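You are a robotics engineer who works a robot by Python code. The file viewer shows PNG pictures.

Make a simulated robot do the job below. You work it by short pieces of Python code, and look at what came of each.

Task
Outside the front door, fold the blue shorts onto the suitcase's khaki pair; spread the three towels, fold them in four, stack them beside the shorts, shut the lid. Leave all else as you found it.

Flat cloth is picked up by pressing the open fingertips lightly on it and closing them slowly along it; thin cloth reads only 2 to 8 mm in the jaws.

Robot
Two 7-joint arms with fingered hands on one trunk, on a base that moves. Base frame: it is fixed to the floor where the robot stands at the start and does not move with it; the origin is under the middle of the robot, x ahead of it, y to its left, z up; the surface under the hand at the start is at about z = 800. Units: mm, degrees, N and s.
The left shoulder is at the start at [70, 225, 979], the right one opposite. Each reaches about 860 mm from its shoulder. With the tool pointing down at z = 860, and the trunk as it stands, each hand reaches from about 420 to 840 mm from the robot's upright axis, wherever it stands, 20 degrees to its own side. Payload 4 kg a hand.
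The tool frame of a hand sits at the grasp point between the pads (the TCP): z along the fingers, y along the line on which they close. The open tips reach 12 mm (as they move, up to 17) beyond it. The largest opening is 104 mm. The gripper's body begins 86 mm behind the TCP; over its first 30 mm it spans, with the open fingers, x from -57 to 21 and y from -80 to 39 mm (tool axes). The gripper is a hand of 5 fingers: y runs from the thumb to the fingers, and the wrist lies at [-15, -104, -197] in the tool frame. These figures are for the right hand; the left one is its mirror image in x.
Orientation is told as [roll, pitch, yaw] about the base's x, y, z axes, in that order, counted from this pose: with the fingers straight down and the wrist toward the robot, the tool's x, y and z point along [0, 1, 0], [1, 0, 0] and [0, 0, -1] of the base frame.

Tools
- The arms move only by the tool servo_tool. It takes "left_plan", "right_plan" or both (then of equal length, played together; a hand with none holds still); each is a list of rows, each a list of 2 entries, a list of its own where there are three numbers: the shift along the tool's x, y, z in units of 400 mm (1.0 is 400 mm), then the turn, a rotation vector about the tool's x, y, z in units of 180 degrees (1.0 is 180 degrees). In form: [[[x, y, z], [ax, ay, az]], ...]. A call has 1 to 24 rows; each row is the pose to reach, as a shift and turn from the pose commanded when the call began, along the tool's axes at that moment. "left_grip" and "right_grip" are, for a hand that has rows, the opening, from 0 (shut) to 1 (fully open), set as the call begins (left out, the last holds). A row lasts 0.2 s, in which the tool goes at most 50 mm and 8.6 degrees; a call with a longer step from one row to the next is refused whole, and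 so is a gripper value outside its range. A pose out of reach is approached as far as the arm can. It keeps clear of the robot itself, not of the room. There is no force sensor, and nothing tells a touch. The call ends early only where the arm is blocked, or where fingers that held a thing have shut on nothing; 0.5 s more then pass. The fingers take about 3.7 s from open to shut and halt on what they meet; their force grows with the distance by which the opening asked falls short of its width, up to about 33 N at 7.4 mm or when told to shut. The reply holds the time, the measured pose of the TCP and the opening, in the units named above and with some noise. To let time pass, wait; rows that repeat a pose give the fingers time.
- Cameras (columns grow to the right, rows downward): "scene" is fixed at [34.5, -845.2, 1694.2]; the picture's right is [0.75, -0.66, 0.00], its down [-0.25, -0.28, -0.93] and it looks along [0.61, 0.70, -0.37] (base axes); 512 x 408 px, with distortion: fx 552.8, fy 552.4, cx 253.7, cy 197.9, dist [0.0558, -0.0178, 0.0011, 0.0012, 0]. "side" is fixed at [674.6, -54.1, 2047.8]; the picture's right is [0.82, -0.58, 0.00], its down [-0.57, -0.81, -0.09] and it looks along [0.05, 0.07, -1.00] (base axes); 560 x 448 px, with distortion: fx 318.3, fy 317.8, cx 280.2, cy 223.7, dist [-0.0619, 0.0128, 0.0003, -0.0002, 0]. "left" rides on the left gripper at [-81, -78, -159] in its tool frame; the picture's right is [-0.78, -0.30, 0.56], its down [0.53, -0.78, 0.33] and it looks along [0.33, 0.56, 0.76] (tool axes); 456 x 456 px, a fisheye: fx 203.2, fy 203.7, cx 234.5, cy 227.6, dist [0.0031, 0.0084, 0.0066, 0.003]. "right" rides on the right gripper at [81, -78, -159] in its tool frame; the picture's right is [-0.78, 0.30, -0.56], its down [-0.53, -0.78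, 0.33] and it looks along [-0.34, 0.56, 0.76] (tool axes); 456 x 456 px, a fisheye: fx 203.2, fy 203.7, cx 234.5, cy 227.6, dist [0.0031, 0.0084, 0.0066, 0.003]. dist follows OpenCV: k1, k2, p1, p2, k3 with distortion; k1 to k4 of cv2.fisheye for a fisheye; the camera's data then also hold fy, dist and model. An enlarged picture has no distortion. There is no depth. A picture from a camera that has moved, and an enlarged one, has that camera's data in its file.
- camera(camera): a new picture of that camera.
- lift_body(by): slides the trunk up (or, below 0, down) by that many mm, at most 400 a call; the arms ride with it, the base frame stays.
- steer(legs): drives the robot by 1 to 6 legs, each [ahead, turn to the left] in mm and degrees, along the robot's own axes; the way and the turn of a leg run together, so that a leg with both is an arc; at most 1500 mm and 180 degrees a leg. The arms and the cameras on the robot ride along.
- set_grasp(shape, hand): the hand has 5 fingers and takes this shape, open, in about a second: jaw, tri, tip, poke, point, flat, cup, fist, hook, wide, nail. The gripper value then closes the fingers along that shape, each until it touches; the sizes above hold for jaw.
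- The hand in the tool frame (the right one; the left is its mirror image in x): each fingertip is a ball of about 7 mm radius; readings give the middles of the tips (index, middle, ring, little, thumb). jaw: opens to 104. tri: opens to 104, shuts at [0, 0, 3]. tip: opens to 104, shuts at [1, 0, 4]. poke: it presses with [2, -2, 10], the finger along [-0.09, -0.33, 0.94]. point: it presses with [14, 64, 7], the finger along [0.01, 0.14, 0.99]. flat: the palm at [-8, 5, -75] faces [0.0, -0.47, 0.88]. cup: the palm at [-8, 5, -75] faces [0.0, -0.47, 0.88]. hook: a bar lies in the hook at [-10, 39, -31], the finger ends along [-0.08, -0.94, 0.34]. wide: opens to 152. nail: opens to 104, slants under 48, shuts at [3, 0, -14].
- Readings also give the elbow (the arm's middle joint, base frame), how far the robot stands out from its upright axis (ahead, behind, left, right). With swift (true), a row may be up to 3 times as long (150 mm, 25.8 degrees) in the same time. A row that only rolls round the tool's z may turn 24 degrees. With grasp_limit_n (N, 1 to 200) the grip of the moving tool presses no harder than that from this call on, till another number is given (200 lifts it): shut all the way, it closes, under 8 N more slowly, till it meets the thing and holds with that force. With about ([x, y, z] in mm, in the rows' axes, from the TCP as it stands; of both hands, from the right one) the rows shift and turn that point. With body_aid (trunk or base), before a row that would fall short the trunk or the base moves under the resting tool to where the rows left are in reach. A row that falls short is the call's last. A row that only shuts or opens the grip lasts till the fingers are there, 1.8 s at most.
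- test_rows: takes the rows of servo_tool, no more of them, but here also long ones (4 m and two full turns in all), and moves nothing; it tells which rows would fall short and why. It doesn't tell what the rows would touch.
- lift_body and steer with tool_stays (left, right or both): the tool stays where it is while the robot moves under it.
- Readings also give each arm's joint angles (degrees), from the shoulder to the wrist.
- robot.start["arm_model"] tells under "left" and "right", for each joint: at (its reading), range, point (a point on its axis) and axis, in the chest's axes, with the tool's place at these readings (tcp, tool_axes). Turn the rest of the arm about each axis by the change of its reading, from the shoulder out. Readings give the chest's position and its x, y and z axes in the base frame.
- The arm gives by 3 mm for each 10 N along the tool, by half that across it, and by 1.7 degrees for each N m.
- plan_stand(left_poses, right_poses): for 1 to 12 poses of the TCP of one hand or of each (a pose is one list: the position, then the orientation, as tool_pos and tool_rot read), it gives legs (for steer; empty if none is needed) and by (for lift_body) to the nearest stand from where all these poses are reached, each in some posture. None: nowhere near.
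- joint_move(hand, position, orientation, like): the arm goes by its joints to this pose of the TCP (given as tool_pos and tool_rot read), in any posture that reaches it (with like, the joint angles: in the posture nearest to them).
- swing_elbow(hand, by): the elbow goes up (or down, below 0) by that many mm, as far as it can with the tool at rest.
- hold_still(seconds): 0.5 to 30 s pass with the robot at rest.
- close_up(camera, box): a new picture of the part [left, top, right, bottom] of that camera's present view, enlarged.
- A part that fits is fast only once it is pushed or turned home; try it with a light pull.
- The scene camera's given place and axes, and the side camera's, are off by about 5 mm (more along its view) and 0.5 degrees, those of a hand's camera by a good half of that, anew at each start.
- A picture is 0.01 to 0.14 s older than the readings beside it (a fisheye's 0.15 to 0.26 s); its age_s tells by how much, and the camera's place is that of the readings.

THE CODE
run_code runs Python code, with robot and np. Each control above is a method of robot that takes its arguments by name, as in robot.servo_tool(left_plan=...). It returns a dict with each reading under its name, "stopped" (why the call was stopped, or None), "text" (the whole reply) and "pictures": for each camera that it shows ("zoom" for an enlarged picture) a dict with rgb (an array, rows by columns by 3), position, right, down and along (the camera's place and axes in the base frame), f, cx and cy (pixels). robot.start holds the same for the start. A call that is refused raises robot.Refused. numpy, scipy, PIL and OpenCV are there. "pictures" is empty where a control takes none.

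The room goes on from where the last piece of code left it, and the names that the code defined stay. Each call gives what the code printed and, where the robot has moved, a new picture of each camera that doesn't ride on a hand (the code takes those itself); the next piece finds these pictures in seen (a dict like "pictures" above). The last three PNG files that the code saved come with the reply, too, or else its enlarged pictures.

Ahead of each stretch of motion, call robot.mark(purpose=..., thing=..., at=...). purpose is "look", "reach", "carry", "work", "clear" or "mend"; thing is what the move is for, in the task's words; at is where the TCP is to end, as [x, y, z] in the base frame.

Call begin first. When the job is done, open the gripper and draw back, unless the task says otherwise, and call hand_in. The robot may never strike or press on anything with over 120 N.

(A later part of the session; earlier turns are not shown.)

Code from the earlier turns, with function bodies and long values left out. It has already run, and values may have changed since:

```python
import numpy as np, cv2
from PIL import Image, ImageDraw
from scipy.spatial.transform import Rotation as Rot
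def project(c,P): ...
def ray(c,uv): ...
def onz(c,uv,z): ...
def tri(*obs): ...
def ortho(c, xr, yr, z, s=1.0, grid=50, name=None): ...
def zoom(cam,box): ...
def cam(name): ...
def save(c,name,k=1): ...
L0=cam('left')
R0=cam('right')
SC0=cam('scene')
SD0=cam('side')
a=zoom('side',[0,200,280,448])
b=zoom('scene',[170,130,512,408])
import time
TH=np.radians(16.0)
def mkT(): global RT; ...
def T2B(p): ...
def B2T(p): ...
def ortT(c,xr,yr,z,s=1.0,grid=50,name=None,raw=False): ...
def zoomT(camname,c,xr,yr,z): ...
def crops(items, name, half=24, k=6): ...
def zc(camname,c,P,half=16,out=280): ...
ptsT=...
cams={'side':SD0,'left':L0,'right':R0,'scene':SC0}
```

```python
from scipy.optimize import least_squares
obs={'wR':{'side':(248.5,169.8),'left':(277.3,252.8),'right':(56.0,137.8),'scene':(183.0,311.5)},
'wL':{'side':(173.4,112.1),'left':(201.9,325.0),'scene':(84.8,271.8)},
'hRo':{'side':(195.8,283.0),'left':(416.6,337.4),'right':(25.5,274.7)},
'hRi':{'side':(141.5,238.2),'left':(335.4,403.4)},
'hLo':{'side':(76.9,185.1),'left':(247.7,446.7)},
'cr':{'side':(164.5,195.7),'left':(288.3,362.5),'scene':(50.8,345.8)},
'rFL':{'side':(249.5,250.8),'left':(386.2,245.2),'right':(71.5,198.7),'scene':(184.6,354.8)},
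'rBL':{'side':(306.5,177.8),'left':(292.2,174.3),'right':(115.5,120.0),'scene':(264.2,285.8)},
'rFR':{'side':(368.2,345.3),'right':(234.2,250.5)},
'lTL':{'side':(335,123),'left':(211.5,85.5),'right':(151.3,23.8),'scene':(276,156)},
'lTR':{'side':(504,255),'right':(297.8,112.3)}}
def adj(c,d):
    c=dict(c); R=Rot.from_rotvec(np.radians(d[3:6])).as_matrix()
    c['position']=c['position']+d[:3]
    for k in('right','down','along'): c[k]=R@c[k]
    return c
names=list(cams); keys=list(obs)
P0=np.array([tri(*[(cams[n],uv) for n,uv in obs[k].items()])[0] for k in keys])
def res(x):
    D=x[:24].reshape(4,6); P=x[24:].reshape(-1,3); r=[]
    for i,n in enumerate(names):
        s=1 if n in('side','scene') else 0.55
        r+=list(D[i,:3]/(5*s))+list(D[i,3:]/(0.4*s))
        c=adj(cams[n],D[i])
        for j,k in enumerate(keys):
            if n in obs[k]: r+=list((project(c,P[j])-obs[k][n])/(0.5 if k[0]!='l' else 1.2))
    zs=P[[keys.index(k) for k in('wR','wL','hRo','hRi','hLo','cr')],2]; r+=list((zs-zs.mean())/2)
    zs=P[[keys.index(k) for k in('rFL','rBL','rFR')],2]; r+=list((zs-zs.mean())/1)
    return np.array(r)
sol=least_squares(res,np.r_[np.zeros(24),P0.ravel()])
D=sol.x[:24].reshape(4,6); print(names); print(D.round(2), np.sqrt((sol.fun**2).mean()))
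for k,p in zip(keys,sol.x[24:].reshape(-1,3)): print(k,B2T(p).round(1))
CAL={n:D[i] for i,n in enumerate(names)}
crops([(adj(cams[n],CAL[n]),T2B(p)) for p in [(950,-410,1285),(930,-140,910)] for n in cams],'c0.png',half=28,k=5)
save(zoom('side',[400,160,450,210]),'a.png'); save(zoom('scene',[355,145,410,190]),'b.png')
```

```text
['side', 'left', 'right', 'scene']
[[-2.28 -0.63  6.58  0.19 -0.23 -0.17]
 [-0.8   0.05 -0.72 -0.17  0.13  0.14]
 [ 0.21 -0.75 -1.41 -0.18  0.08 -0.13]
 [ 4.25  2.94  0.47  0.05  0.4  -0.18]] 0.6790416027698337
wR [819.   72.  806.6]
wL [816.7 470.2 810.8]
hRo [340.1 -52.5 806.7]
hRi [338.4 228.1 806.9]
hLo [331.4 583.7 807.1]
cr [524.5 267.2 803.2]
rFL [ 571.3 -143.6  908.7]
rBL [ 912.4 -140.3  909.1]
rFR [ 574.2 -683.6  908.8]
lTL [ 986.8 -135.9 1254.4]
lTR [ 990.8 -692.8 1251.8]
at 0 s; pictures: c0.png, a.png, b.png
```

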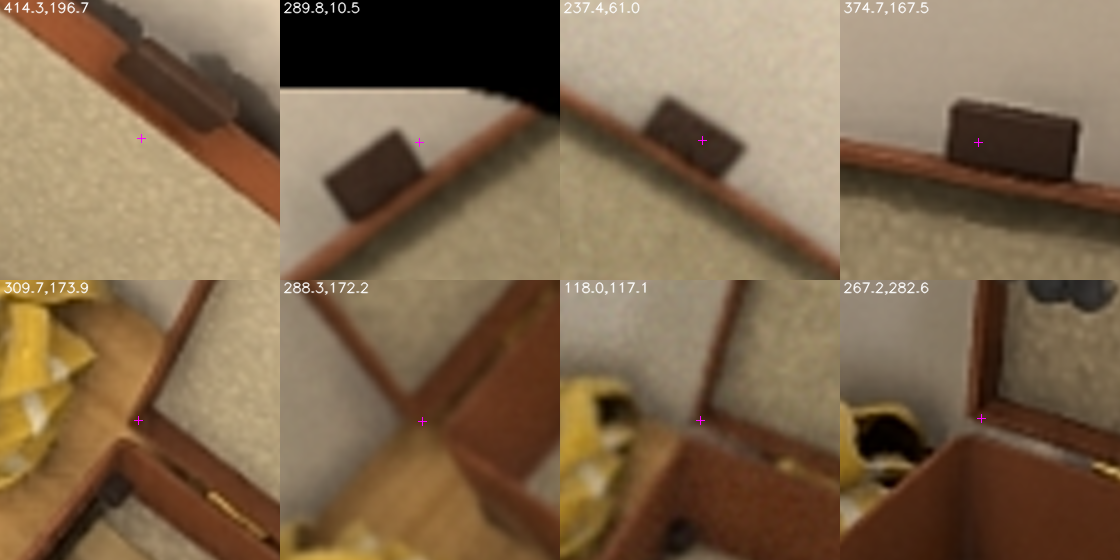

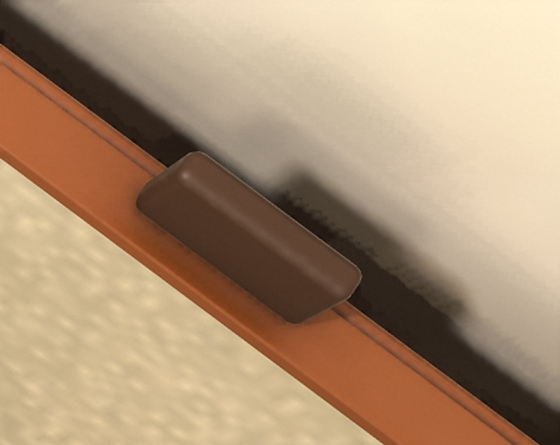

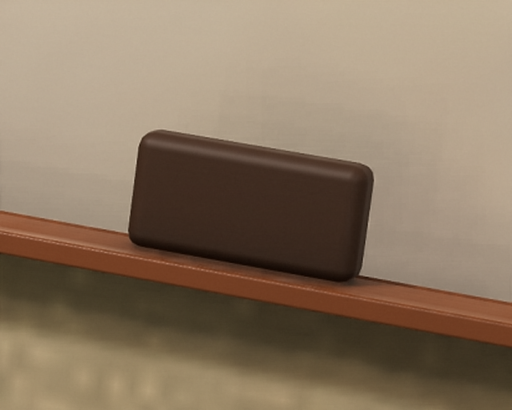

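```python
def C(c,n): return adj(c,CAL[n]) if n in('side','scene') else c
sd=C(SD0,'side'); sc=C(SC0,'scene')
def onY(c,uv,Y):
    p=B2T(c['position']); d=B2T(ray(c,uv)); return (p+d*(Y-p[1])/d[1]).round(0)
def onX(c,uv,X):
    p=B2T(c['position']); d=B2T(ray(c,uv)); return (p+d*(X-p[0])/d[0]).round(0)
print('floor left wall',B2T(onz(sd,(120,236),0)).round(),B2T(onz(sd,(26,357),0)).round(),'back wall',B2T(onz(sd,(70,398),0)).round())
for uv in [(57,124),(0,85),(0,195),(15,116)]: print(uv,[tuple(onY(sd,uv,Y)) for Y in (650,600,550,500)])
print('table corners',[B2T(onz(sd,uv,802)).round() for uv in [(68,179),(175,54),(334,393)]])
print('door post',[tuple(onY(sd,uv,-740)) for uv in [(338,388),(365,440),(420,435)]])
# arm model
AM=robot.start['arm_model']
R0T=np.array([[0,1,0],[1,0,0],[0,0,-1.]]).T
def fk(h,q):
    m=AM[h]; R=np.eye(3); t=np.zeros(3); pts=[]; axs=[]
    for i in range(7):
        a=np.array(m['axis'][i]); a=a/np.linalg.norm(a); p=np.array(m['point'][i])
        pts.append(R@p+t); axs.append(R@a)
        Ri=Rot.from_rotvec(a*np.radians(q[i]-m['at'][i])).as_matrix()
        t=R@(p-Ri@p)+t; R=R@Ri
    return R@np.array(m['tcp'])+t, R@Rot.from_matrix(np.array(m['tool_axes']).T).as_matrix(), np.array(pts), np.array(axs)
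def ik(h,p,R,q0,it=60):
    q=np.array(q0,float); rg=np.array(AM[h]['range']); mid=rg.mean(1); hw=(rg[:,1]-rg[:,0])/2
    for k in range(it):
        P,Rr,pts,axs=fk(h,q); e=np.r_[p-P,200*Rot.from_matrix(R@Rr.T).as_rotvec()]
        J=np.vstack([np.cross(axs,P-pts).T,200*axs.T])
        Ji=J.T@np.linalg.inv(J@J.T+100*np.eye(6))
        u=(q-mid)/hw; g=-u**5*0.15*(k<it-12)
        dq=Ji@e+(np.eye(7)-Ji@J)@g; n=np.abs(dq).max()
        if n>0.3: dq*=0.3/n
        q=np.clip(q+np.degrees(dq),rg[:,0]+1,rg[:,1]-1)
        if n<2e-4 and k>3: break
    P,Rr,pts,axs=fk(h,q)
    return q,np.linalg.norm(p-P),np.degrees(np.linalg.norm(Rot.from_matrix(R@Rr.T).as_rotvec())),pts
for h in AM: print(h,fk(h,np.zeros(7))[0].round(),fk(h,np.zeros(7))[2].round().tolist())
save(zoom('left',[100,380,260,456]),'a.png'); save(zoom('side',[0,60,130,220]),'b.png'); save(zoom('right',[150,280,400,456]),'c.png',1.6)
```

```text
floor left wall [ 70. 654.   0.] [-924.  631.    0.] back wall [-928.  235.    0.]
(57, 124) [(np.float64(498.0), np.float64(650.0), np.float64(1019.0)), (np.float64(506.0), np.float64(600.0), np.float64(1078.0)), (np.float64(513.0), np.float64(550.0), np.float64(1136.0)), (np.float64(521.0), np.float64(500.0), np.float64(1194.0))]
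(0, 85) [(np.float64(511.0), np.float64(650.0), np.float64(1264.0)), (np.float64(518.0), np.float64(600.0), np.float64(1309.0)), (np.float64(525.0), np.float64(550.0), np.float64(1353.0)), (np.float64(531.0), np.float64(500.0), np.float64(1398.0))]
(0, 195) [(np.float64(181.0), np.float64(650.0), np.float64(1006.0)), (np.float64(206.0), np.float64(600.0), np.float64(1065.0)), (np.float64(232.0), np.float64(550.0), np.float64(1124.0)), (np.float64(257.0), np.float64(500.0), np.float64(1183.0))]
(15, 116) [(np.float64(454.0), np.float64(650.0), np.float64(1165.0)), (np.float64(464.0), np.float64(600.0), np.float64(1215.0)), (np.float64(474.0), np.float64(550.0), np.float64(1265.0)), (np.float64(484.0), np.float64(500.0), np.float64(1315.0))]
table corners [array([327., 634., 802.]), array([1017.,  642.,  802.]), array([ 346., -732.,  802.])]
door post [(np.float64(366.0), np.float64(-740.0), np.float64(782.0)), (np.float64(378.0), np.float64(-740.0), np.float64(1153.0)), (np.float64(509.0), np.float64(-740.0), np.float64(1320.0))]
left [  35.  210. -860.] [[70.0, 155.0, 0.0], [70.0, 225.0, 0.0], [70.0, 225.0, -99.0], [90.0, 225.0, -330.0], [70.0, 225.0, -429.0], [70.0, 225.0, -640.0], [70.0, 225.0, -695.0]]
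right [  35. -210. -860.] [[70.0, -155.0, 0.0], [70.0, -225.0, 0.0], [70.0, -225.0, -99.0], [90.0, -225.0, -330.0], [70.0, -225.0, -429.0], [70.0, -225.0, -640.0], [70.0, -225.0, -695.0]]
at 0 s; pictures: a.png, b.png, c.png
```

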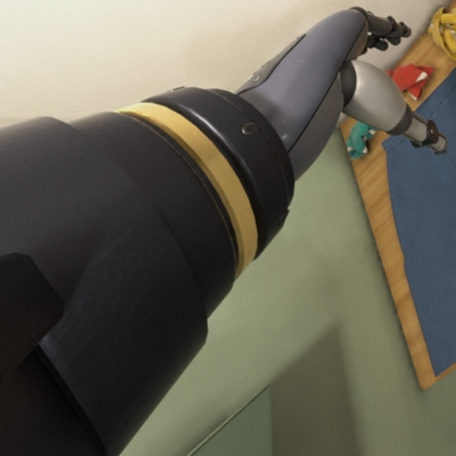

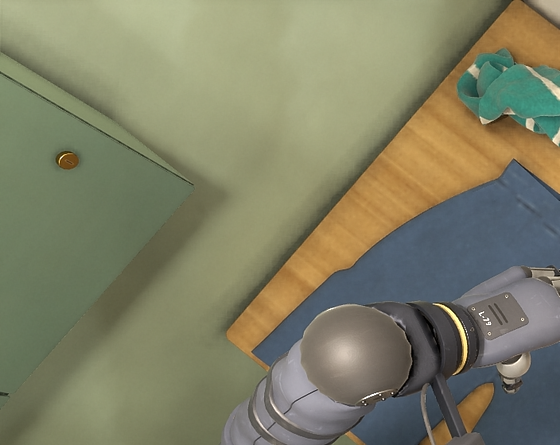

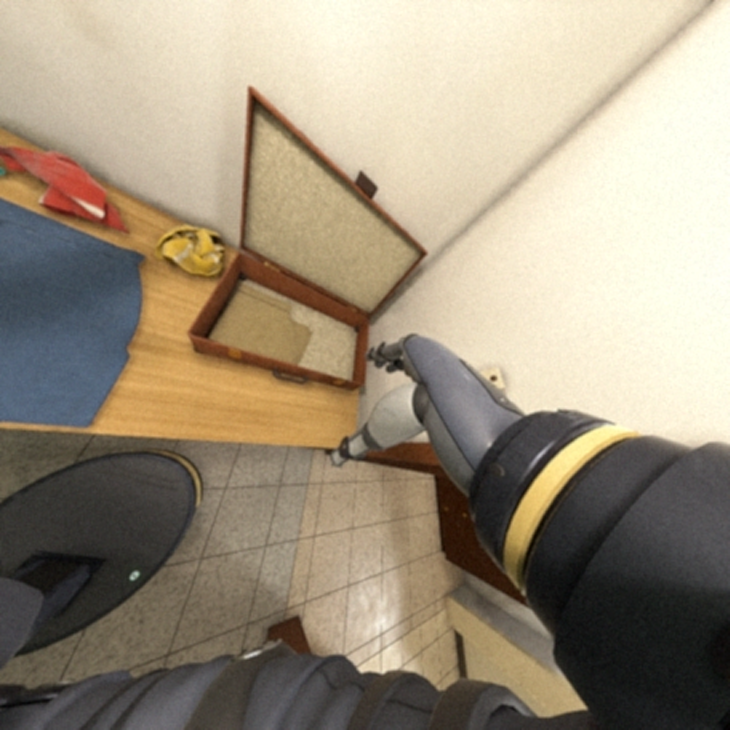

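```python
zl=zoom('left',[100,380,260,456]); zs=zoom('side',[0,60,130,220])
p,e=tri((zl,(271,385)),(C(zs,'side'),(193,184))); print('box corner',B2T(p).round(),e)
def Rt(yaw=0,pitch=0,roll=0):
    # tool orientation in the table frame: yaw left, pitch>0 fingers toward the wrist side
    return Rot.from_euler('ZYX',[yaw,pitch,roll],degrees=True).as_matrix()@R0T
def inchest(p,R,stand):
    X,Y,hd,zc=stand; Rz=Rot.from_euler('z',hd,degrees=True).as_matrix()
    return Rz.T@(np.array(p,float)-[X,Y,zc]),Rz.T@R,Rz
QS={'left':[40,30,-40,60,60,-50,0],'right':[40,30,-40,60,-60,50,-170]}
QS={h:AM[h]['at'] for h in AM}
def reach(h,p,R,stand,q0=None):
    pc,Rc,Rz=inchest(p,R,stand)
    q,e,a,pts=ik(h,pc,Rc,QS[h] if q0 is None else q0,80)
    W=pts@Rz.T+[stand[0],stand[1],stand[3]]
    w=pc+Rc@np.array([15 if h=='left' else -15,-104,-197]); d=np.linalg.norm(w-pts[1])
    return q.round(),round(e,1),round(a,1),'ext',round(d),'elbow',W[3].round(),'wrist',W[5].round()
for stand in [(60,130,35,1130),(40,100,40,1130),(110,130,30,1130)]:
    print(stand)
    for h,p,y in [('left',(355,565,815),40),('left',(355,-30,815),-20),('right',(800,455,815),40),('right',(800,90,815),20)]:
        print(' ',h,p,reach(h,p,Rt(y),stand))
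```

```text
box corner [ 517.  533. 1153.] [0.5 0.5]
(60, 130, 35, 1130)
  left (355, 565, 815) (array([ 68.,  53., -88., 123.,  33., -77.,  82.]), np.float64(0.0), np.float64(0.0), 'ext', 339, 'elbow', array([   5.,  675., 1051.]), 'wrist', array([ 265.,  509., 1012.]))
  left (355, -30, 815) (array([ 28., -22., -95.,  99.,   4., -96.,  48.]), np.float64(54.2), np.float64(5.1), 'ext', 449, 'elbow', array([182., 317., 865.]), 'wrist', array([268.,  41., 980.]))
  right (800, 455, 815) (array([  80.,    9.,  -95.,   26.,  -99.,   43., -162.]), np.float64(0.0), np.float64(0.0), 'ext', 633, 'elbow', array([ 529.,  147., 1073.]), 'wrist', array([ 730.,  376., 1012.]))
  right (800, 90, 815) (array([  74.,   71.,  -90.,   91., -124.,   47., -130.]), np.float64(0.0), np.float64(0.0), 'ext', 479, 'elbow', array([ 521., -195., 1096.]), 'wrist', array([ 707.,   40., 1012.]))
(40, 100, 40, 1130)
  left (355, 565, 815) (array([ 70.,  46., -88., 113.,  37., -72.,  75.]), np.float64(0.0), np.float64(0.0), 'ext', 389, 'elbow', array([ -16.,  636., 1048.]), 'wrist', array([ 265.,  509., 1012.]))
  left (355, -30, 815) (array([ 34., -22., -94.,  99.,  11., -92.,  48.]), np.float64(45.9), np.float64(4.3), 'ext', 448, 'elbow', array([166., 314., 881.]), 'wrist', array([267.,  40., 987.]))
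  right (800, 455, 815) (array([  79.,    2.,  -89.,    3.,  -92.,   42., -171.]), np.float64(6.0), np.float64(7.1), 'ext', 647, 'elbow', array([ 482.,  187., 1068.]), 'wrist', array([ 724.,  372., 1010.]))
  right (800, 90, 815) (array([  73.,   73.,  -90.,   88., -123.,   47., -130.]), np.float64(0.0), np.float64(0.0), 'ext', 489, 'elbow', array([ 522., -194., 1097.]), 'wrist', array([ 707.,   40., 1012.]))
(110, 130, 30, 1130)
  left (355, 565, 815) (array([ 62.,  69., -86., 135.,  29., -76.,  85.]), np.float64(0.0), np.float64(0.0), 'ext', 282, 'elbow', array([  12.,  681., 1066.]), 'wrist', array([ 265.,  509., 1012.]))
  left (355, -30, 815) (array([  27.,  -22.,  -98.,  107.,    0., -103.,   55.]), np.float64(17.9), np.float64(1.8), 'ext', 414, 'elbow', array([243., 303., 862.]), 'wrist', array([ 265.,   26., 1001.]))
  right (800, 455, 815) (array([  82.,    7., -101.,   40., -106.,   44., -146.]), np.float64(0.0), np.float64(0.0), 'ext', 616, 'elbow', array([ 576.,  116., 1082.]), 'wrist', array([ 730.,  376., 1012.]))
  right (800, 90, 815) (array([  74.,   67.,  -90.,   99., -130.,   52., -123.]), np.float64(0.0), np.float64(0.0), 'ext', 446, 'elbow', array([ 552., -218., 1090.]), 'wrist', array([ 707.,   40., 1012.]))
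at 0 s; pictures: 015_zoom.png, 016_zoom.png
```

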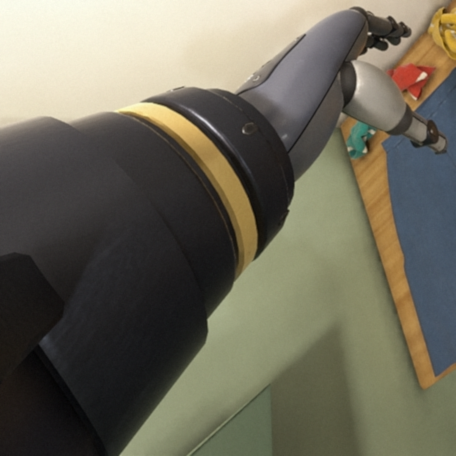

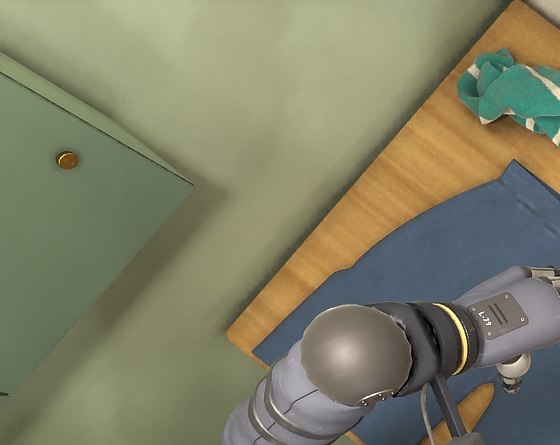

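```python
ortho(sd,(-350,400),(-450,450),1030,0.9,50,'o1.png')
ortho(sd,(-350,400),(-450,450),200,0.9,50,'o2.png')
save(zoom('right',[0,270,150,456]),'c.png',1.6)
```

```text
at 0 s; pictures: o1.png, o2.png, c.png
```

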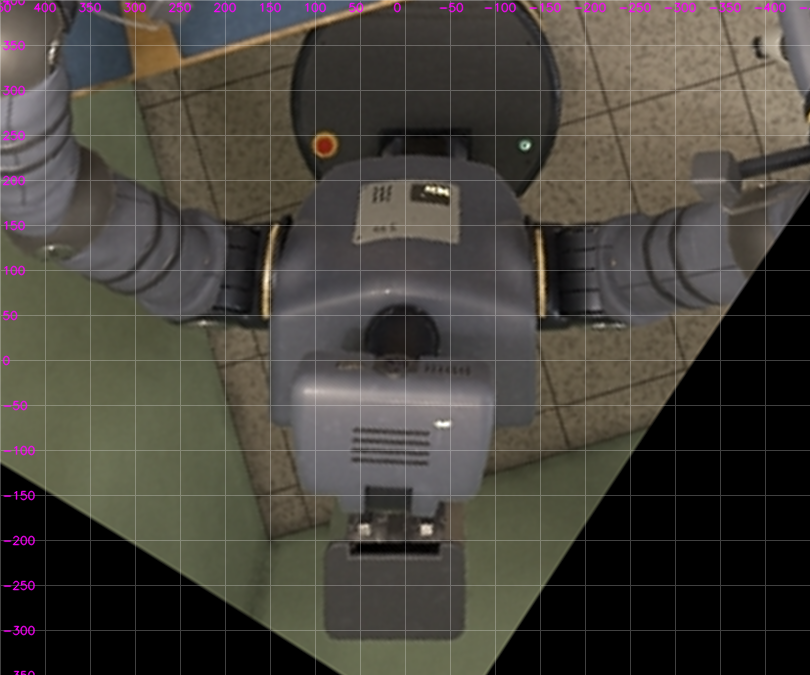

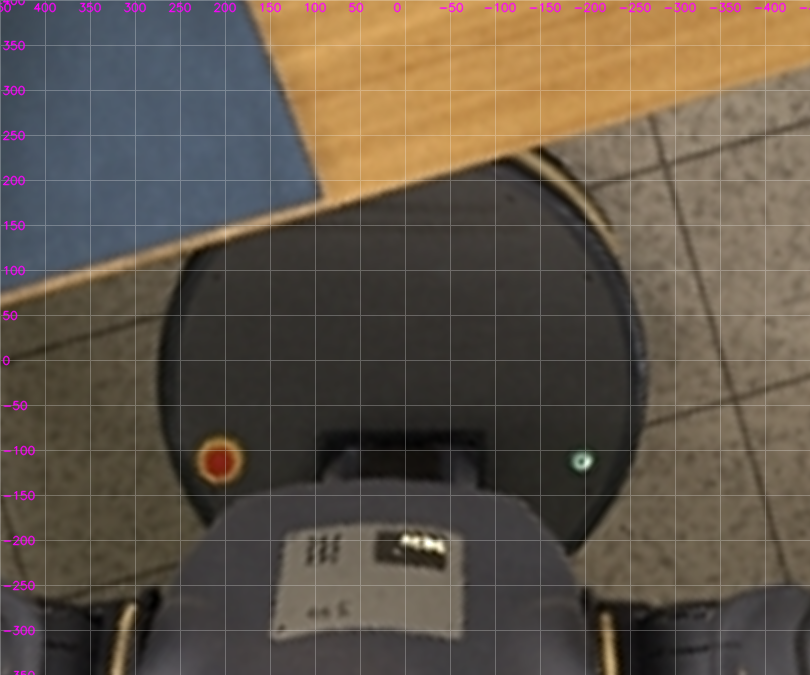

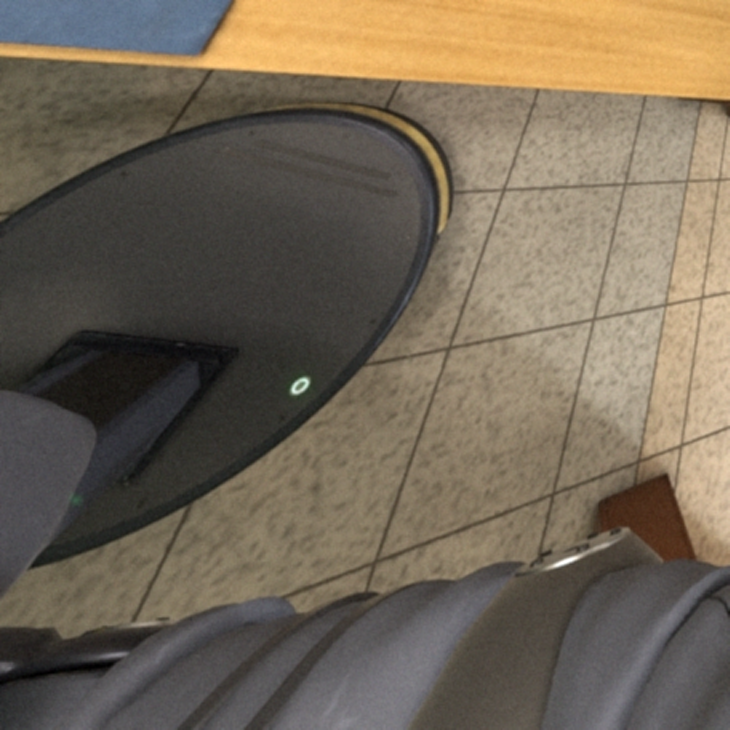

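```python
def pose6(p,R):
    Rb=RT@R@R0T.T
    e=Rot.from_matrix(Rb).as_euler('xyz',degrees=True)
    return [float(v) for v in list(T2B(p))+list(e)]
def standof(legs,x=0,y=0,h=0):
    for a,t in legs:
        tr=np.radians(t); hr=np.radians(h)
        if abs(tr)<1e-6: x+=a*np.cos(hr); y+=a*np.sin(hr)
        else: x+=a/tr*(np.sin(hr+tr)-np.sin(hr)); y-=a/tr*(np.cos(hr+tr)-np.cos(hr))
        h+=t
    return B2T([x,y,0])[:2].round(),round(h-16,1)
def ps(L=None,R=None):
    kw={}
    if L: kw['left_poses']=[pose6(*p) for p in L]
    if R: kw['right_poses']=[pose6(*p) for p in R]
    t=time.time(); r=robot.plan_stand(**kw); print(r['text'],'|',standof(r['legs']) if r.get('legs') is not None else None,round(time.time()-t,1)); return r
r=ps([((980,100,815),Rt(0))],[((980,-200,815),Rt(0))])
print(r.keys())
r=ps([((355,565,815),Rt(90))],[((802,455,815),Rt(70))])
r=ps([((355,565,815),Rt(90)),((355,-35,825),Rt(0))],[((802,455,815),Rt(45)),((803,90,825),Rt(45))])
r=ps([((355,-35,825),Rt(45))],[((803,90,825),Rt(70))])
```

```text
legs: [[0.0, 14.0], [309.2, 0.0], [0.0, 1.0]]
by: 100.0 | (array([309., -11.]), -1.0) 0.3
dict_keys(['stopped', 'text', 'legs', 'by', 'pictures'])
legs: [[0.0, 56.3], [270.4, 0.0], [0.0, 3.7]]
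by: 100.0 | (array([206., 175.]), 44.0) 0.3
legs: [[0.0, 63.4], [335.4, 0.0], [0.0, 26.6]]
by: 100.0 | (array([227., 247.]), 74.0) 0.2
legs: [[150.0, 0.0], [0.0, 60.0]]
by: 300.0 | (array([144., -41.]), 44.0) 0.4
at 0 s; pictures: scene, side
```

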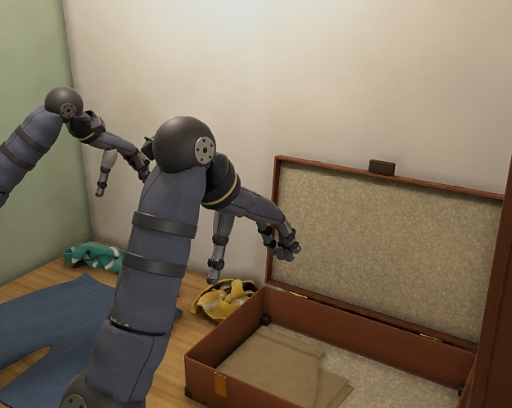

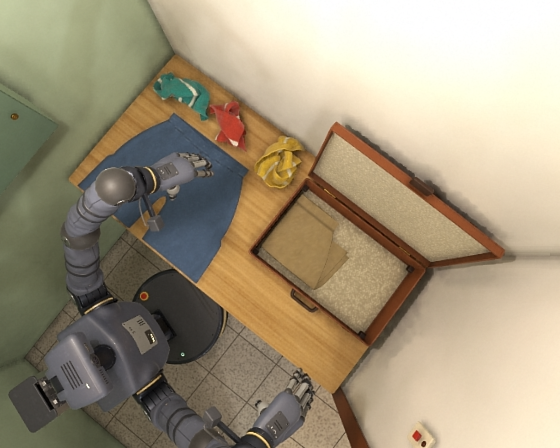

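```python
r=ps([((1100,100,900),Rt(0))],[((1100,-200,900),Rt(0))])
r=ps([((1300,100,900),Rt(0))],[((1300,-200,900),Rt(0))])
r=ps([((1600,100,900),Rt(0))],[((1600,-200,900),Rt(0))])
r=ps([((0,1100,900),Rt(90))],[((200,1100,900),Rt(90))])
r=ps([((0,1400,900),Rt(90))],[((200,1400,900),Rt(90))])
save(zoom('right',[150,300,230,345]),'c.png',1.6)
```

```text
legs: [[375.0, 0.0], [0.0, 15.0]]
by: 100.0 | (array([ 360., -103.]), -1.0) 0.3
legs: None
by: None | None 0.2
legs: None
by: None | None 0.3
legs: [[0.0, -63.4], [-1173.9, 0.0], [0.0, 63.4]]
by: 0.0 | (array([-216., 1154.]), -16.0) 0.2
legs: [[0.0, -63.4], [-1341.6, 0.0], [0.0, 63.4]]
by: 0.0 | (array([-247., 1319.]), -16.0) 0.3
at 0 s; pictures: scene, side, c.png
```

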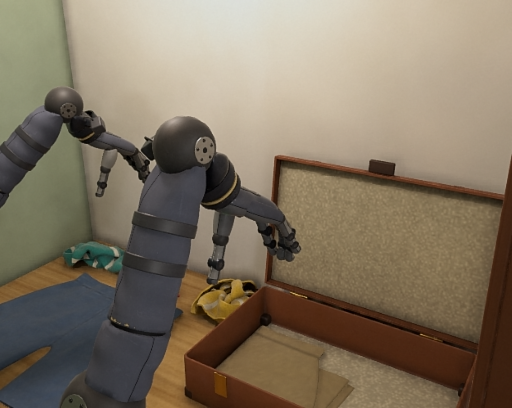

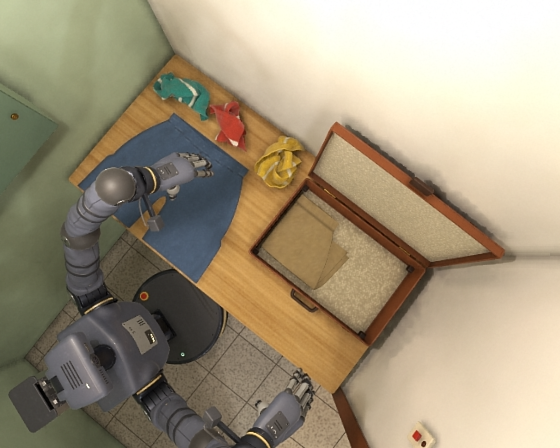

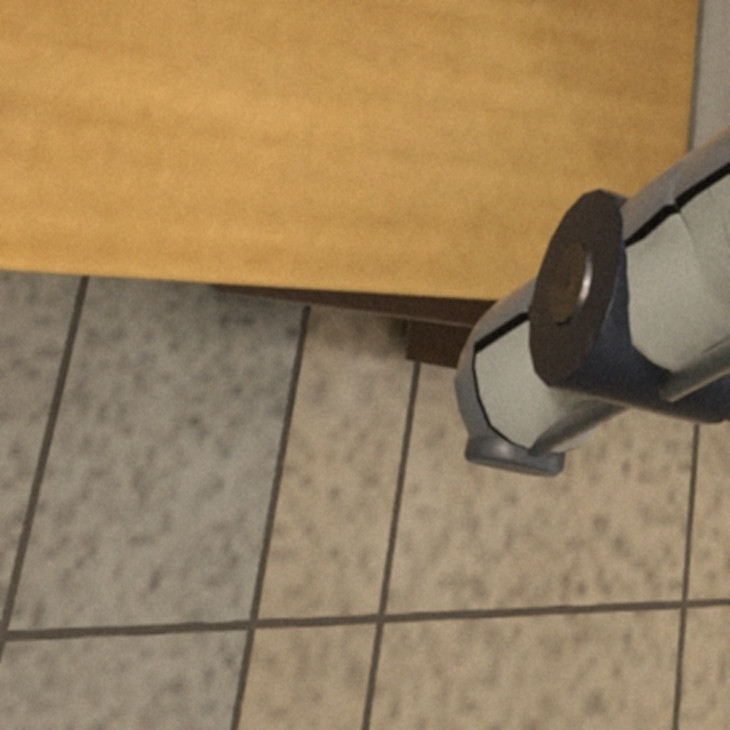

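```python
for h in AM:
    P,Rr,pts,axs=fk(h,np.zeros(7)); print(h,axs.round(2).tolist(),Rr.round(3).tolist(),(Rr.T@(pts[5]-P)).round(1))
```

```text
left [[0.0, -1.0, 0.0], [1.0, 0.0, 0.0], [-0.0, -0.0, 1.0], [0.0, -1.0, -0.0], [-0.0, -0.0, 1.0], [0.0, -1.0, 0.0], [0.0, 0.0, 1.0]] [[-0.0, 0.799, -0.602], [1.0, 0.0, -0.0], [0.0, -0.602, -0.799]] [  15.  -104.5 -197.2]
right [[0.0, -1.0, 0.0], [-1.0, 0.0, -0.0], [0.0, 0.0, -1.0], [-0.0, -1.0, -0.0], [0.0, 0.0, -1.0], [-0.0, -1.0, -0.0], [0.0, 0.0, -1.0]] [[0.0, 0.799, -0.602], [1.0, -0.0, 0.0], [0.0, -0.602, -0.799]] [ -15.  -104.5 -197.3]
at 0 s; pictures: none, as the robot has not moved
```

```python
RG=np.array(AM['left']['range']); RT0=np.array([[0,0.7986,-0.6018],[1,0,0],[0,-0.6018,-0.7986]])
MY=np.diag([1,-1,1.]); MX=np.diag([-1,1,1.])
def _ry(a): c,s=np.cos(a),np.sin(a); return np.array([[c,0,s],[0,1,0],[-s,0,c]])
PSI=np.radians(np.arange(-30,151,5.))
def aik(h,pc,Rc,psi=PSI):
    # chest-frame pose -> joints for each elbow swivel (0 = down, 90 = outward); None if out of reach
    if h=='right': pc=MY@pc; Rc=MY@Rc@MX
    Sh=np.array([70,225,0.]); W=pc+Rc@np.array([15,-104.5,-197.2]); v=W-Sh; d=np.linalg.norm(v)
    l1=np.hypot(330,20); l2=np.hypot(310,20)
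    if d>l1+l2-0.5 or d<abs(l1-l2)+1: return None
    q4=np.pi-np.arccos((l1*l1+l2*l2-d*d)/(2*l1*l2))+np.arctan2(20,330)+np.arctan2(20,310)
    e0=np.array([20,0,-330.]); w0=e0+_ry(-q4)@np.array([-20,0,-310.])
    a0=w0/np.linalg.norm(w0); b0=e0-(e0@a0)*a0; rr=np.linalg.norm(b0); b0/=rr; F0=np.stack([a0,b0,np.cross(a0,b0)],1)
    a=v/d; dn=np.array([0,0,-1.])+a*a[2]; dn/=np.linalg.norm(dn); out=np.cross(a,dn)
    b=np.cos(psi)[:,None]*dn+np.sin(psi)[:,None]*out
    F=np.stack([np.broadcast_to(a,b.shape),b,np.cross(a,b)],2); R3=F@F0.T
    q2=-np.arcsin(np.clip(R3[:,1,2],-1,1)); q1=-np.arctan2(R3[:,0,2],R3[:,2,2]); q3=np.arctan2(R3[:,1,0],R3[:,1,1])
    Rw=np.transpose(R3@_ry(-q4),(0,2,1))@(Rc@RT0.T)
    q6=-np.arccos(np.clip(Rw[:,2,2],-1,1)); q5=np.arctan2(Rw[:,1,2],Rw[:,0,2]); q7=np.arctan2(Rw[:,2,1],-Rw[:,2,0])
    Q=np.degrees(np.stack([q1,q2,q3,np.full_like(q1,q4),q5,q6,q7],1)); E=Sh+R3@e0
    if h=='right': E=E@MY; W=MY@W
    return Q,E,W,d
q=np.array([50,20,-30,70,20,-60,10.])
for h in AM:
    P,Rr,pts,_=fk(h,q); Q,E,W,d=aik(h,P,Rr); i=np.argmin(np.linalg.norm(E-pts[3],axis=1)); print(Q[i].round(1),np.degrees(PSI[i]))
def dbox(P,lo,hi): return np.linalg.norm(np.maximum(0,np.maximum(np.array(lo)-P,P-np.array(hi))),axis=-1)
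def margin(h,p,R,stand,full=False):
    # smallest margin (deg, or mm/4) over joints, reach, chest and room, for the best swivel
    pc,Rc,Rz=inchest(p,R,stand); s=aik(h,pc,Rc)
    if s is None: return (-99,None) if full else -99
    Q,E,W,d=s; jm=np.minimum(Q-RG[:,0],RG[:,1]-Q); jm[:,3]=np.minimum(RG[3,1]-Q[:,3],(641-d)/2)
    t=np.linspace(0,1,5)[:,None,None]; FA=E*(1-t)+W*t
    lo,hi=(-80,-150,-200),(185,150,120)
    cm=np.minimum(dbox(FA,lo,hi).min(0)-50,dbox((W+pc)/2,lo,hi)-55)
    FT=FA@Rz.T+[stand[0],stand[1],stand[3]]
    rm=np.minimum.reduce([645-FT[...,1],FT[...,2]-805,dbox(FT,(50,533,1153),(517,700,1900))]).min(0)-55
    m=np.minimum(jm.min(1),np.minimum(cm,rm)/4); i=np.argmax(m)
    if full: return round(m[i],1),dict(q=Q[i].round().tolist(),psi=round(np.degrees(PSI[i])),ok=np.degrees(PSI[m>0][[0,-1]]).round().tolist() if (m>0).any() else None,E=FT[0,i].round().tolist(),W=FT[-1,i].round().tolist(),d=round(d),cm=round(cm[i]),rm=round(rm[i]))
    return m[i]
best=[]
for hd in (60,70,80,90):
  c,s=np.cos(np.radians(hd)),np.sin(np.radians(hd))
  for X in (150,200,230,260,290):
    if X-80*c+90*s>305: continue
    for Y in (-50,0,50,100,150,200):
      for zc in (1120,1200,1280):
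        st=(X,Y,hd,zc)
        m=min(margin('left',(355,565,815),Rt(85),st),margin('right',(802,455,815),Rt(80),st))
        if m<8: continue
        for d in (0,150,250,350,450):
            s2=(X-d*c,Y-d*s,hd,zc)
            m2=min(margin('left',(355,-35,825),Rt(70),s2),margin('right',(803,90,825),Rt(80),s2))
            best.append((round(min(m,m2),1),round(m,1),round(m2,1),st,d))
best.sort(reverse=True)
for b in best[:25]: print(b)
```

```text
[ 49.7  19.7 -29.3  70.1  19.6 -60.2   9.5] 35.0
[ 49.8  19.6 -29.3  70.   19.6 -60.2   9.5] 35.0
(np.float64(23.6), np.float64(25.6), np.float64(23.6), (230, 0, 80, 1120), 450)
(np.float64(20.0), np.float64(25.6), np.float64(20.0), (230, 0, 80, 1200), 450)
(np.float64(18.4), np.float64(25.6), np.float64(18.4), (200, 0, 80, 1120), 450)
(np.float64(17.0), np.float64(25.6), np.float64(17.0), (230, 50, 80, 1280), 450)
(np.float64(16.8), np.float64(25.6), np.float64(16.8), (230, -50, 70, 1120), 350)
(np.float64(16.7), np.float64(16.7), np.float64(21.7), (200, 0, 90, 1120), 450)
(np.float64(16.6), np.float64(25.6), np.float64(16.6), (230, -50, 80, 1280), 350)
(np.float64(16.2), np.float64(21.7), np.float64(16.2), (200, -50, 80, 1280), 350)
(np.float64(15.0), np.float64(15.0), np.float64(21.7), (200, 0, 90, 1200), 450)
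(np.float64(14.5), np.float64(25.6), np.float64(14.5), (200, 50, 80, 1200), 450)
(np.float64(14.5), np.float64(23.7), np.float64(14.5), (200, 50, 80, 1120), 450)
(np.float64(14.1), np.float64(25.6), np.float64(14.1), (200, -50, 80, 1200), 350)
(np.float64(14.1), np.float64(25.6), np.float64(14.1), (200, -50, 80, 1120), 350)
(np.float64(13.6), np.float64(15.0), np.float64(13.6), (200, 50, 90, 1280), 450)
(np.float64(13.3), np.float64(13.3), np.float64(23.0), (200, -50, 90, 1120), 450)
(np.float64(13.2), np.float64(25.6), np.float64(13.2), (230, 50, 80, 1200), 450)
(np.float64(13.2), np.float64(23.2), np.float64(13.2), (230, 50, 80, 1120), 450)
(np.float64(13.1), np.float64(25.6), np.float64(13.1), (230, -50, 70, 1200), 350)
(np.float64(12.8), np.float64(25.6), np.float64(12.8), (230, -50, 80, 1200), 350)
(np.float64(12.8), np.float64(25.6), np.float64(12.8), (230, -50, 80, 1120), 350)
(np.float64(11.9), np.float64(16.2), np.float64(11.9), (150, -50, 80, 1200), 350)
(np.float64(11.7), np.float64(25.6), np.float64(11.7), (230, -50, 80, 1120), 450)
(np.float64(11.1), np.float64(11.1), np.float64(22.4), (200, 0, 90, 1280), 450)
(np.float64(11.0), np.float64(19.1), np.float64(11.0), (150, -50, 80, 1120), 350)
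(np.float64(10.8), np.float64(20.6), np.float64(10.8), (230, 50, 70, 1120), 450)
at 0 s; pictures: none, as the robot has not moved
```

```python
best=[]
for hd in (78,84,90):
  c,s=np.cos(np.radians(hd)),np.sin(np.radians(hd))
  for X in (180,200,215):
    for Y in (-120,-80,-40,0):
      for zc in (1100,1150,1200,1280):
        st=(X,Y,hd,zc)
        m=min(margin('left',(362,563,815),Rt(88),st),margin('right',(800,450,815),Rt(88),st))
        if m<6: continue
        for d in (280,320,360,400):
            s2=(X-d*c,Y-d*s,hd,zc)
            m2=min(margin('left',(362,-32,825),Rt(80,-10),s2),margin('right',(800,92,825),Rt(88,-20),s2))
            best.append((round(float(min(m,m2)),1),round(float(m),1),round(float(m2),1),st,d))
for d in (280,320,360,400):
    for b in sorted([b for b in best if b[4]==d],reverse=True)[:5]: print(b)
rr=adj(R0,CAL['right'])
print('far door post',[B2T(onz(rr,uv,0)).round() for uv in [(162,429),(184,427)]],'table leg',B2T(onz(zoom('right',[150,300,230,345]),(407/1.6,360/1.6),0)).round())
print('stage 2')
best=[]
for X in (50,100,150,200):
  for Y in (-150,-100,-50):
    for zc in (1100,1150,1200,1280):
        st=(X,Y,0,zc)
        m=min(margin('left',(578,228,815),Rt(-10),st),margin('right',(578,10,815),Rt(10),st),margin('left',(650,-205,835),Rt(-10,15),st),margin('right',(650,-423,835),Rt(10,15),st),margin('left',(850,-205,1060),Rt(-10,-20),st),margin('right',(850,-423,1060),Rt(10,-20),st),margin('right',(578,10,1160),Rt(10,-20),st))
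        best.append((round(float(m),1),st))
print(sorted(best,reverse=True)[:8])
```

```text
(9.4, 13.8, 9.4, (200, -80, 78, 1280), 280)
(9.1, 18.3, 9.1, (215, -80, 78, 1280), 280)
(8.2, 22.2, 8.2, (180, 0, 78, 1280), 280)
(8.0, 8.5, 8.0, (215, -80, 84, 1280), 280)
(7.8, 19.8, 7.8, (180, -120, 78, 1100), 280)
(16.2, 21.6, 16.2, (200, -120, 78, 1150), 320)
(16.0, 26.0, 16.0, (215, -120, 78, 1150), 320)
(16.0, 26.0, 16.0, (215, -120, 78, 1100), 320)
(16.0, 19.4, 16.0, (215, -120, 78, 1200), 320)
(15.0, 24.8, 15.0, (200, -120, 78, 1100), 320)
(19.9, 26.0, 19.9, (215, -120, 78, 1150), 360)
(19.1, 26.0, 19.1, (215, -120, 78, 1100), 360)
(17.5, 24.8, 17.5, (200, -120, 78, 1100), 360)
(16.9, 16.9, 19.9, (215, -120, 84, 1100), 360)
(16.8, 25.0, 16.8, (200, -80, 78, 1200), 360)
(20.1, 20.1, 20.5, (215, -80, 84, 1150), 400)
(19.5, 21.4, 19.5, (215, -80, 84, 1100), 400)
(18.4, 26.0, 18.4, (215, -80, 78, 1100), 400)
(17.9, 17.9, 21.1, (215, -80, 84, 1200), 400)
(17.6, 18.5, 17.6, (200, -80, 84, 1100), 400)
far door post [array([-578., -769.,   -0.]), array([-577., -940.,   -0.])] table leg [ 272. -932.    0.]
stage 2
[(19.2, (100, -100, 0, 1200)), (19.2, (100, -150, 0, 1150)), (19.2, (100, -150, 0, 1100)), (19.0, (100, -150, 0, 1200)), (18.6, (100, -100, 0, 1150)), (18.4, (100, -100, 0, 1280)), (17.9, (150, -150, 0, 1100)), (17.4, (100, -150, 0, 1280))]
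at 0 s; pictures: 030_zoom.png
```

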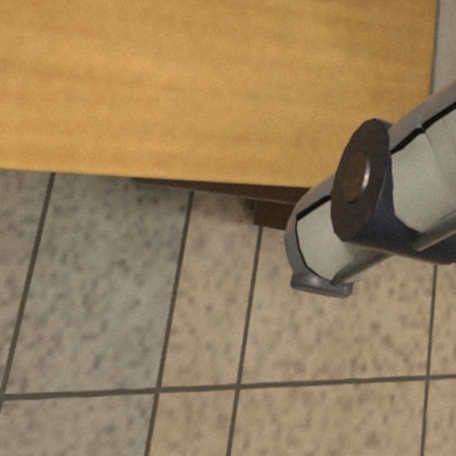

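```python
for Y in (-61,-95):
  for hd in (80,84):
    c,s=np.cos(np.radians(hd)),np.sin(np.radians(hd)); st=(211,Y,hd,1150); d=350; s2=(211-d*c,Y-d*s,hd,1150)
    print(st); 
    for a in [('left',(362,563,815),Rt(88),st),('right',(800,450,815),Rt(88),st),('left',(362,-10,825),Rt(80,-15),s2),('right',(800,112,825),Rt(88,-25),s2)]: print('  ',margin(*a,full=True))
ST=robot.start; CMD={}; LOG=[]
def meas(h,r=None):
    r=r or ST
    p=B2T(r[h+'_tool_pos']); R=RT.T@Rot.from_euler('xyz',r[h+'_tool_rot'],degrees=True).as_matrix()@R0T
    return p,R
def ypr(R): return Rot.from_matrix(R@R0T.T).as_euler('ZYX',degrees=True).round(1)
def sync(hs=('left','right')):
    for h in hs: CMD[h]=meas(h)
def stand():
    p=B2T(ST['chest position']); a=B2T(ST['chest axes'][0]); return (p[0],p[1],np.degrees(np.arctan2(a[1],a[0])),p[2])
def upd(r):
    global ST
    ST={**ST,**{k:v for k,v in r.items() if k!='pictures'}}; LOG.append(ST)
    if r.get('stopped'): print('STOPPED:',r['stopped'])
    return r
def status(hs=('left','right')):
    print('t',ST['time'],'stand',np.round(stand(),1).tolist())
    for h in hs:
        p,R=meas(h); print(' ',h,p.round(1).tolist(),ypr(R).tolist(),'err',(p-CMD[h][0]).round(1).tolist(),'w',ST[h+'_gripper_width'],'elbow',B2T(ST[h+'_elbow']).round().tolist(),'q',np.round(ST[h+'_joint angles']).astype(int).tolist())
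def tips(h):
    p,R=meas(h); return np.array(ST[h+'_fingertips'])@R.T+p
def mark(purpose,thing,at): robot.mark(purpose=purpose,thing=thing,at=[float(v) for v in T2B(at).round(0)])
def rel(h,rows):
    p0,Ra=CMD[h]
    return [[[float(v) for v in Ra.T@(np.asarray(p,float)-p0)/400],[float(v) for v in Rot.from_matrix(Ra.T@R).as_rotvec()/np.pi]] for p,R in rows]
def play(L=None,R=None,lg=None,rg=None,**kw):
    # absolute rows (table frame) for each hand; grips in mm
    P={'left':L,'right':R}; G={'left':lg,'right':rg}; n=max(len(v) for v in P.values() if v)
    for h in P:
        if P[h] is None and G[h] is not None: P[h]=[CMD[h]]
        if P[h]: P[h]=list(P[h])+[P[h][-1]]*(n-len(P[h]))
    k=int(np.ceil(n/24)); m=int(np.ceil(n/k))
    for i in range(0,n,m):
        a=dict(kw)
        for h in P:
            if P[h]:
                a[h+'_plan']=rel(h,P[h][i:i+m])
                if i==0 and G[h] is not None: a[h+'_grip']=float(np.clip(G[h]/104,0,1))
        r=upd(robot.servo_tool(**a))
        if r.get('stopped'):
            sync([h for h in P if P[h]]); print(r['text'][:400]); return r
        for h in P:
            if P[h]: CMD[h]=(np.array(P[h][i:i+m][-1][0],float),P[h][i:i+m][-1][1])
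    return r
def test(L=None,R=None):
    a={}
    for h,v in (('left',L),('right',R)):
        if v:
            idx=np.unique(np.linspace(0,len(v)-1,min(24,len(v))).round().astype(int)); a[h+'_plan']=rel(h,[v[i] for i in idx])
    r=robot.test_rows(**a); print(r['text']); return r
from scipy.spatial.transform import Slerp
from scipy.ndimage import gaussian_filter1d
def paths(W,step=40,ang=7,smooth=0.0,ease=True,start=None):
    # W: {hand:[(p,R),...]} with equally many waypoints; rows that run in step, corners rounded
    K={h:[(start or CMD)[h]]+[(np.array(p,float),R) for p,R in w] for h,w in W.items()}; n=len(next(iter(K.values())))-1
    st=np.broadcast_to(step,n); dur=[]
    for i in range(n):
        dur.append(max(1e-3,max(max(np.linalg.norm(k[i+1][0]-k[i][0])/st[i],np.degrees(Rot.from_matrix(k[i][1].T@k[i+1][1]).magnitude())/ang) for k in K.values())))
    t=np.r_[0,np.cumsum(dur)]; N=max(1,int(np.ceil(t[-1]-1e-6)))
    if ease and N>=3:
        v=np.r_[0.5,np.ones(N-1),0.5]; u=np.cumsum(v)/v.sum()*t[-1]
    else: u=np.arange(1,N+1)/N*t[-1]
    u=np.clip(u,0,t[-1]); out={}
    for h,k in K.items():
        tt=np.linspace(0,t[-1],400); P=np.stack([np.interp(tt,t,[q[0][j] for q in k]) for j in range(3)],1)
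        if smooth>0:
            pad=np.vstack([2*P[0]-P[:0:-1],P,2*P[-1]-P[-2::-1]]); P=gaussian_filter1d(pad,smooth*399/t[-1],axis=0)[399:799]
        sl=Slerp(t,Rot.from_matrix([q[1] for q in k]))(u).as_matrix()
        out[h]=[(np.array([np.interp(x,tt,P[:,j]) for j in range(3)]),sl[i]) for i,x in enumerate(u)]
        out[h][-1]=k[-1]
    return out
def go(L=None,R=None,lg=None,rg=None,step=40,ang=7,smooth=0.6,dry=False,**kw):
    W={h:w for h,w in (('left',L),('right',R)) if w}; o=paths(W,step,ang,smooth)
    if dry: return test(o.get('left'),o.get('right'))
    return play(o.get('left'),o.get('right'),lg,rg,**kw)
def fromchest(pc,yaw=0,pitch=0,roll=0,st=None):
    X,Y,hd,zc=st or stand(); Rz=Rot.from_euler('z',hd,degrees=True).as_matrix()
    return Rz@np.array([pc[0],pc[1],0.])+[X,Y,pc[2]],Rt(yaw+hd,pitch,roll)
sync(); status()
for h,pc in (('left',(470,60,1000)),('right',(430,-330,1020))):
    s=(0,0,-16,1150); print(h,fromchest(pc,st=s)[0].round(),margin(h,*fromchest(pc,st=s),s,full=True))
```

```text
(211, -61, 80, 1150)
   (np.float64(26.0), {'q': [64.0, 3.0, -75.0, 68.0, 26.0, -79.0, 72.0], 'psi': 65, 'ok': [-5.0, 150.0], 'E': [55.0, 342.0, 1012.0], 'W': [343.0, 459.0, 1012.0], 'd': 553, 'cm': 149, 'rm': 104})
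   (np.float64(38.1), {'q': [39.0, 59.0, -35.0, 71.0, 71.0, -53.0, -10.0], 'psi': 70, 'ok': [-30.0, 130.0], 'E': [740.0, 43.0, 1022.0], 'W': [811.0, 345.0, 1012.0], 'd': 543, 'cm': 303, 'rm': 152})
   (np.float64(9.9), {'q': [42.0, -5.0, -82.0, 101.0, -11.0, -105.0, 80.0], 'psi': 45, 'ok': [25.0, 125.0], 'E': [28.0, -88.0, 910.0], 'W': [321.0, -157.0, 988.0], 'd': 436, 'cm': 39, 'rm': 50})
   (np.float64(24.9), {'q': [19.0, 53.0, -4.0, 66.0, 88.0, -38.0, -43.0], 'psi': 55, 'ok': [-30.0, 135.0], 'E': [656.0, -337.0, 966.0], 'W': [809.0, -66.0, 960.0], 'd': 559, 'cm': 286, 'rm': 100})
(211, -61, 84, 1150)
   (np.float64(21.0), {'q': [73.0, -2.0, -89.0, 62.0, 38.0, -72.0, 77.0], 'psi': 80, 'ok': [5.0, 150.0], 'E': [59.0, 342.0, 1053.0], 'W': [343.0, 459.0, 1012.0], 'd': 568, 'cm': 154, 'rm': 104})
   (np.float64(38.1), {'q': [27.0, 63.0, -23.0, 75.0, 71.0, -54.0, -10.0], 'psi': 70, 'ok': [-30.0, 125.0], 'E': [740.0, 43.0, 1019.0], 'W': [811.0, 345.0, 1012.0], 'd': 534, 'cm': 316, 'rm': 152})
   (np.float64(7.7), {'q': [38.0, -5.0, -80.0, 104.0, -14.0, -102.0, 74.0], 'psi': 40, 'ok': [25.0, 125.0], 'E': [27.0, -118.0, 894.0], 'W': [321.0, -157.0, 988.0], 'd': 428, 'cm': 31, 'rm': 34})
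   (np.float64(24.9), {'q': [7.0, 56.0, 4.0, 74.0, 85.0, -34.0, -36.0], 'psi': 60, 'ok': [-30.0, 130.0], 'E': [681.0, -350.0, 968.0], 'W': [809.0, -66.0, 960.0], 'd': 536, 'cm': 298, 'rm': 100})
(211, -95, 80, 1150)
   (np.float64(24.5), {'q': [76.0, 2.0, -92.0, 58.0, 42.0, -68.0, 76.0], 'psi': 85, 'ok': [-5.0, 145.0], 'E': [68.0, 326.0, 1067.0], 'W': [343.0, 459.0, 1012.0], 'd': 579, 'cm': 165, 'rm': 104})
   (np.float64(36.9), {'q': [46.0, 53.0, -37.0, 63.0, 69.0, -55.0, -13.0], 'psi': 65, 'ok': [-30.0, 135.0], 'E': [726.0, 46.0, 1017.0], 'W': [811.0, 345.0, 1012.0], 'd': 567, 'cm': 286, 'rm': 152})
   (np.float64(17.5), {'q': [72.0, -5.0, -104.0, 98.0, 21.0, -97.0, 108.0], 'psi': 85, 'ok': [20.0, 135.0], 'E': [41.0, -35.0, 1045.0], 'W': [321.0, -157.0, 988.0], 'd': 448, 'cm': 73, 'rm': 128})
   (np.float64(24.9), {'q': [29.0, 49.0, -8.0, 58.0, 85.0, -39.0, -45.0], 'psi': 50, 'ok': [-30.0, 135.0], 'E': [648.0, -332.0, 967.0], 'W': [809.0, -66.0, 960.0], 'd': 578, 'cm': 272, 'rm': 100})
(211, -95, 84, 1150)
   (np.float64(17.6), {'q': [74.0, -5.0, -88.0, 51.0, 40.0, -67.0, 71.0], 'psi': 80, 'ok': [5.0, 145.0], 'E': [78.0, 305.0, 1058.0], 'W': [343.0, 459.0, 1012.0], 'd': 594, 'cm': 150, 'rm': 104})
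   (np.float64(38.1), {'q': [37.0, 58.0, -28.0, 67.0, 69.0, -55.0, -13.0], 'psi': 65, 'ok': [-30.0, 130.0], 'E': [728.0, 46.0, 1013.0], 'W': [811.0, 345.0, 1012.0], 'd': 557, 'cm': 299, 'rm': 152})
   (np.float64(16.2), {'q': [61.0, -3.0, -95.0, 100.0, 9.0, -99.0, 95.0], 'psi': 70, 'ok': [20.0, 135.0], 'E': [23.0, -68.0, 990.0], 'W': [321.0, -157.0, 988.0], 'd': 442, 'cm': 65, 'rm': 128})
   (np.float64(24.9), {'q': [17.0, 53.0, -2.0, 67.0, 83.0, -36.0, -38.0], 'psi': 55, 'ok': [-30.0, 130.0], 'E': [674.0, -346.0, 964.0], 'W': [809.0, -66.0, 960.0], 'd': 555, 'cm': 287, 'rm': 100})
t 0.0 stand [0.2, -0.1, -16.0, 979.1]
  left [630.9, 53.2, 1249.9] [-16.1, 0.0, 0.1] err [0.0, 0.0, 0.0] w 103.8 elbow [347.0, 211.0, 1228.0] q [141, 16, -101, 31, 103, -98, 14]
  right [394.6, -429.1, 1305.7] [-16.0, 0.1, 0.0] err [0.0, 0.0, 0.0] w 103.8 elbow [140.0, -401.0, 1231.0] q [144, 25, -76, 35, -99, 115, -170]
left [ 468.  -72. 1000.] (np.float64(19.7), {'q': [95.0, 32.0, -86.0, 124.0, 60.0, -94.0, 90.0], 'psi': 90, 'ok': [65.0, 150.0], 'E': [450.0, 271.0, 1176.0], 'W': [372.0, -29.0, 1197.0], 'd': 335, 'cm': 129, 'rm': 207})
right [ 322. -436. 1020.] (np.float64(10.5), {'q': [27.0, 60.0, 3.0, 133.0, 62.0, -104.0, 36.0], 'psi': 50, 'ok': [40.0, 85.0], 'E': [16.0, -535.0, 1010.0], 'W': [218.0, -421.0, 1217.0], 'd': 290, 'cm': 190, 'rm': 150})
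at 0 s; pictures: none, as the robot has not moved
```

```python
mark('reach','blue shorts',(800,450,815))
upd(robot.lift_body(by=171,tool_stays='both')); sync(); status()
pR=fromchest((470,-350,980)); m=margin('right',*pR,stand(),full=True); print(m)
p6=pose6(*pR)
upd(robot.joint_move(hand='right',position=p6[:3],orientation=p6[3:],like=m[1]['q'])); sync(); status()
R1=cam('right'); save(R1,'r.png',2)
```

```text
t 3.1 stand [0.1, -0.0, -16.0, 1150.0]
  left [631.1, 53.1, 1248.7] [-16.1, 0.0, 0.1] err [0.0, 0.0, 0.0] w 103.8 elbow [369.0, 333.0, 1333.0] q [135, 40, -105, 81, 97, -81, 40]
  right [394.8, -429.4, 1305.1] [-16.0, 0.1, 0.0] err [0.0, 0.0, 0.0] w 103.8 elbow [103.0, -524.0, 1281.0] q [125, 52, -72, 88, -92, 106, -145]
(np.float64(18.3), {'q': [23.0, 61.0, -2.0, 126.0, 57.0, -93.0, 31.0], 'psi': 55, 'ok': [25.0, 95.0], 'E': [4.0, -534.0, 1008.0], 'W': [251.0, -452.0, 1177.0], 'd': 328, 'cm': 231, 'rm': 148})
t 8.7 stand [0.1, -0.1, -16.0, 1149.8]
  left [631.0, 53.1, 1250.1] [-16.1, 0.0, 0.1] err [0.0, 0.0, 0.0] w 103.8 elbow [369.0, 333.0, 1333.0] q [135, 40, -104, 81, 97, -81, 40]
  right [355.1, -466.3, 979.8] [-16.2, 0.1, 0.0] err [0.0, 0.0, 0.0] w 103.8 elbow [2.0, -536.0, 1012.0] q [23, 62, -2, 126, 57, -92, 32]
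at 9 s; pictures: scene, side, r.png
```

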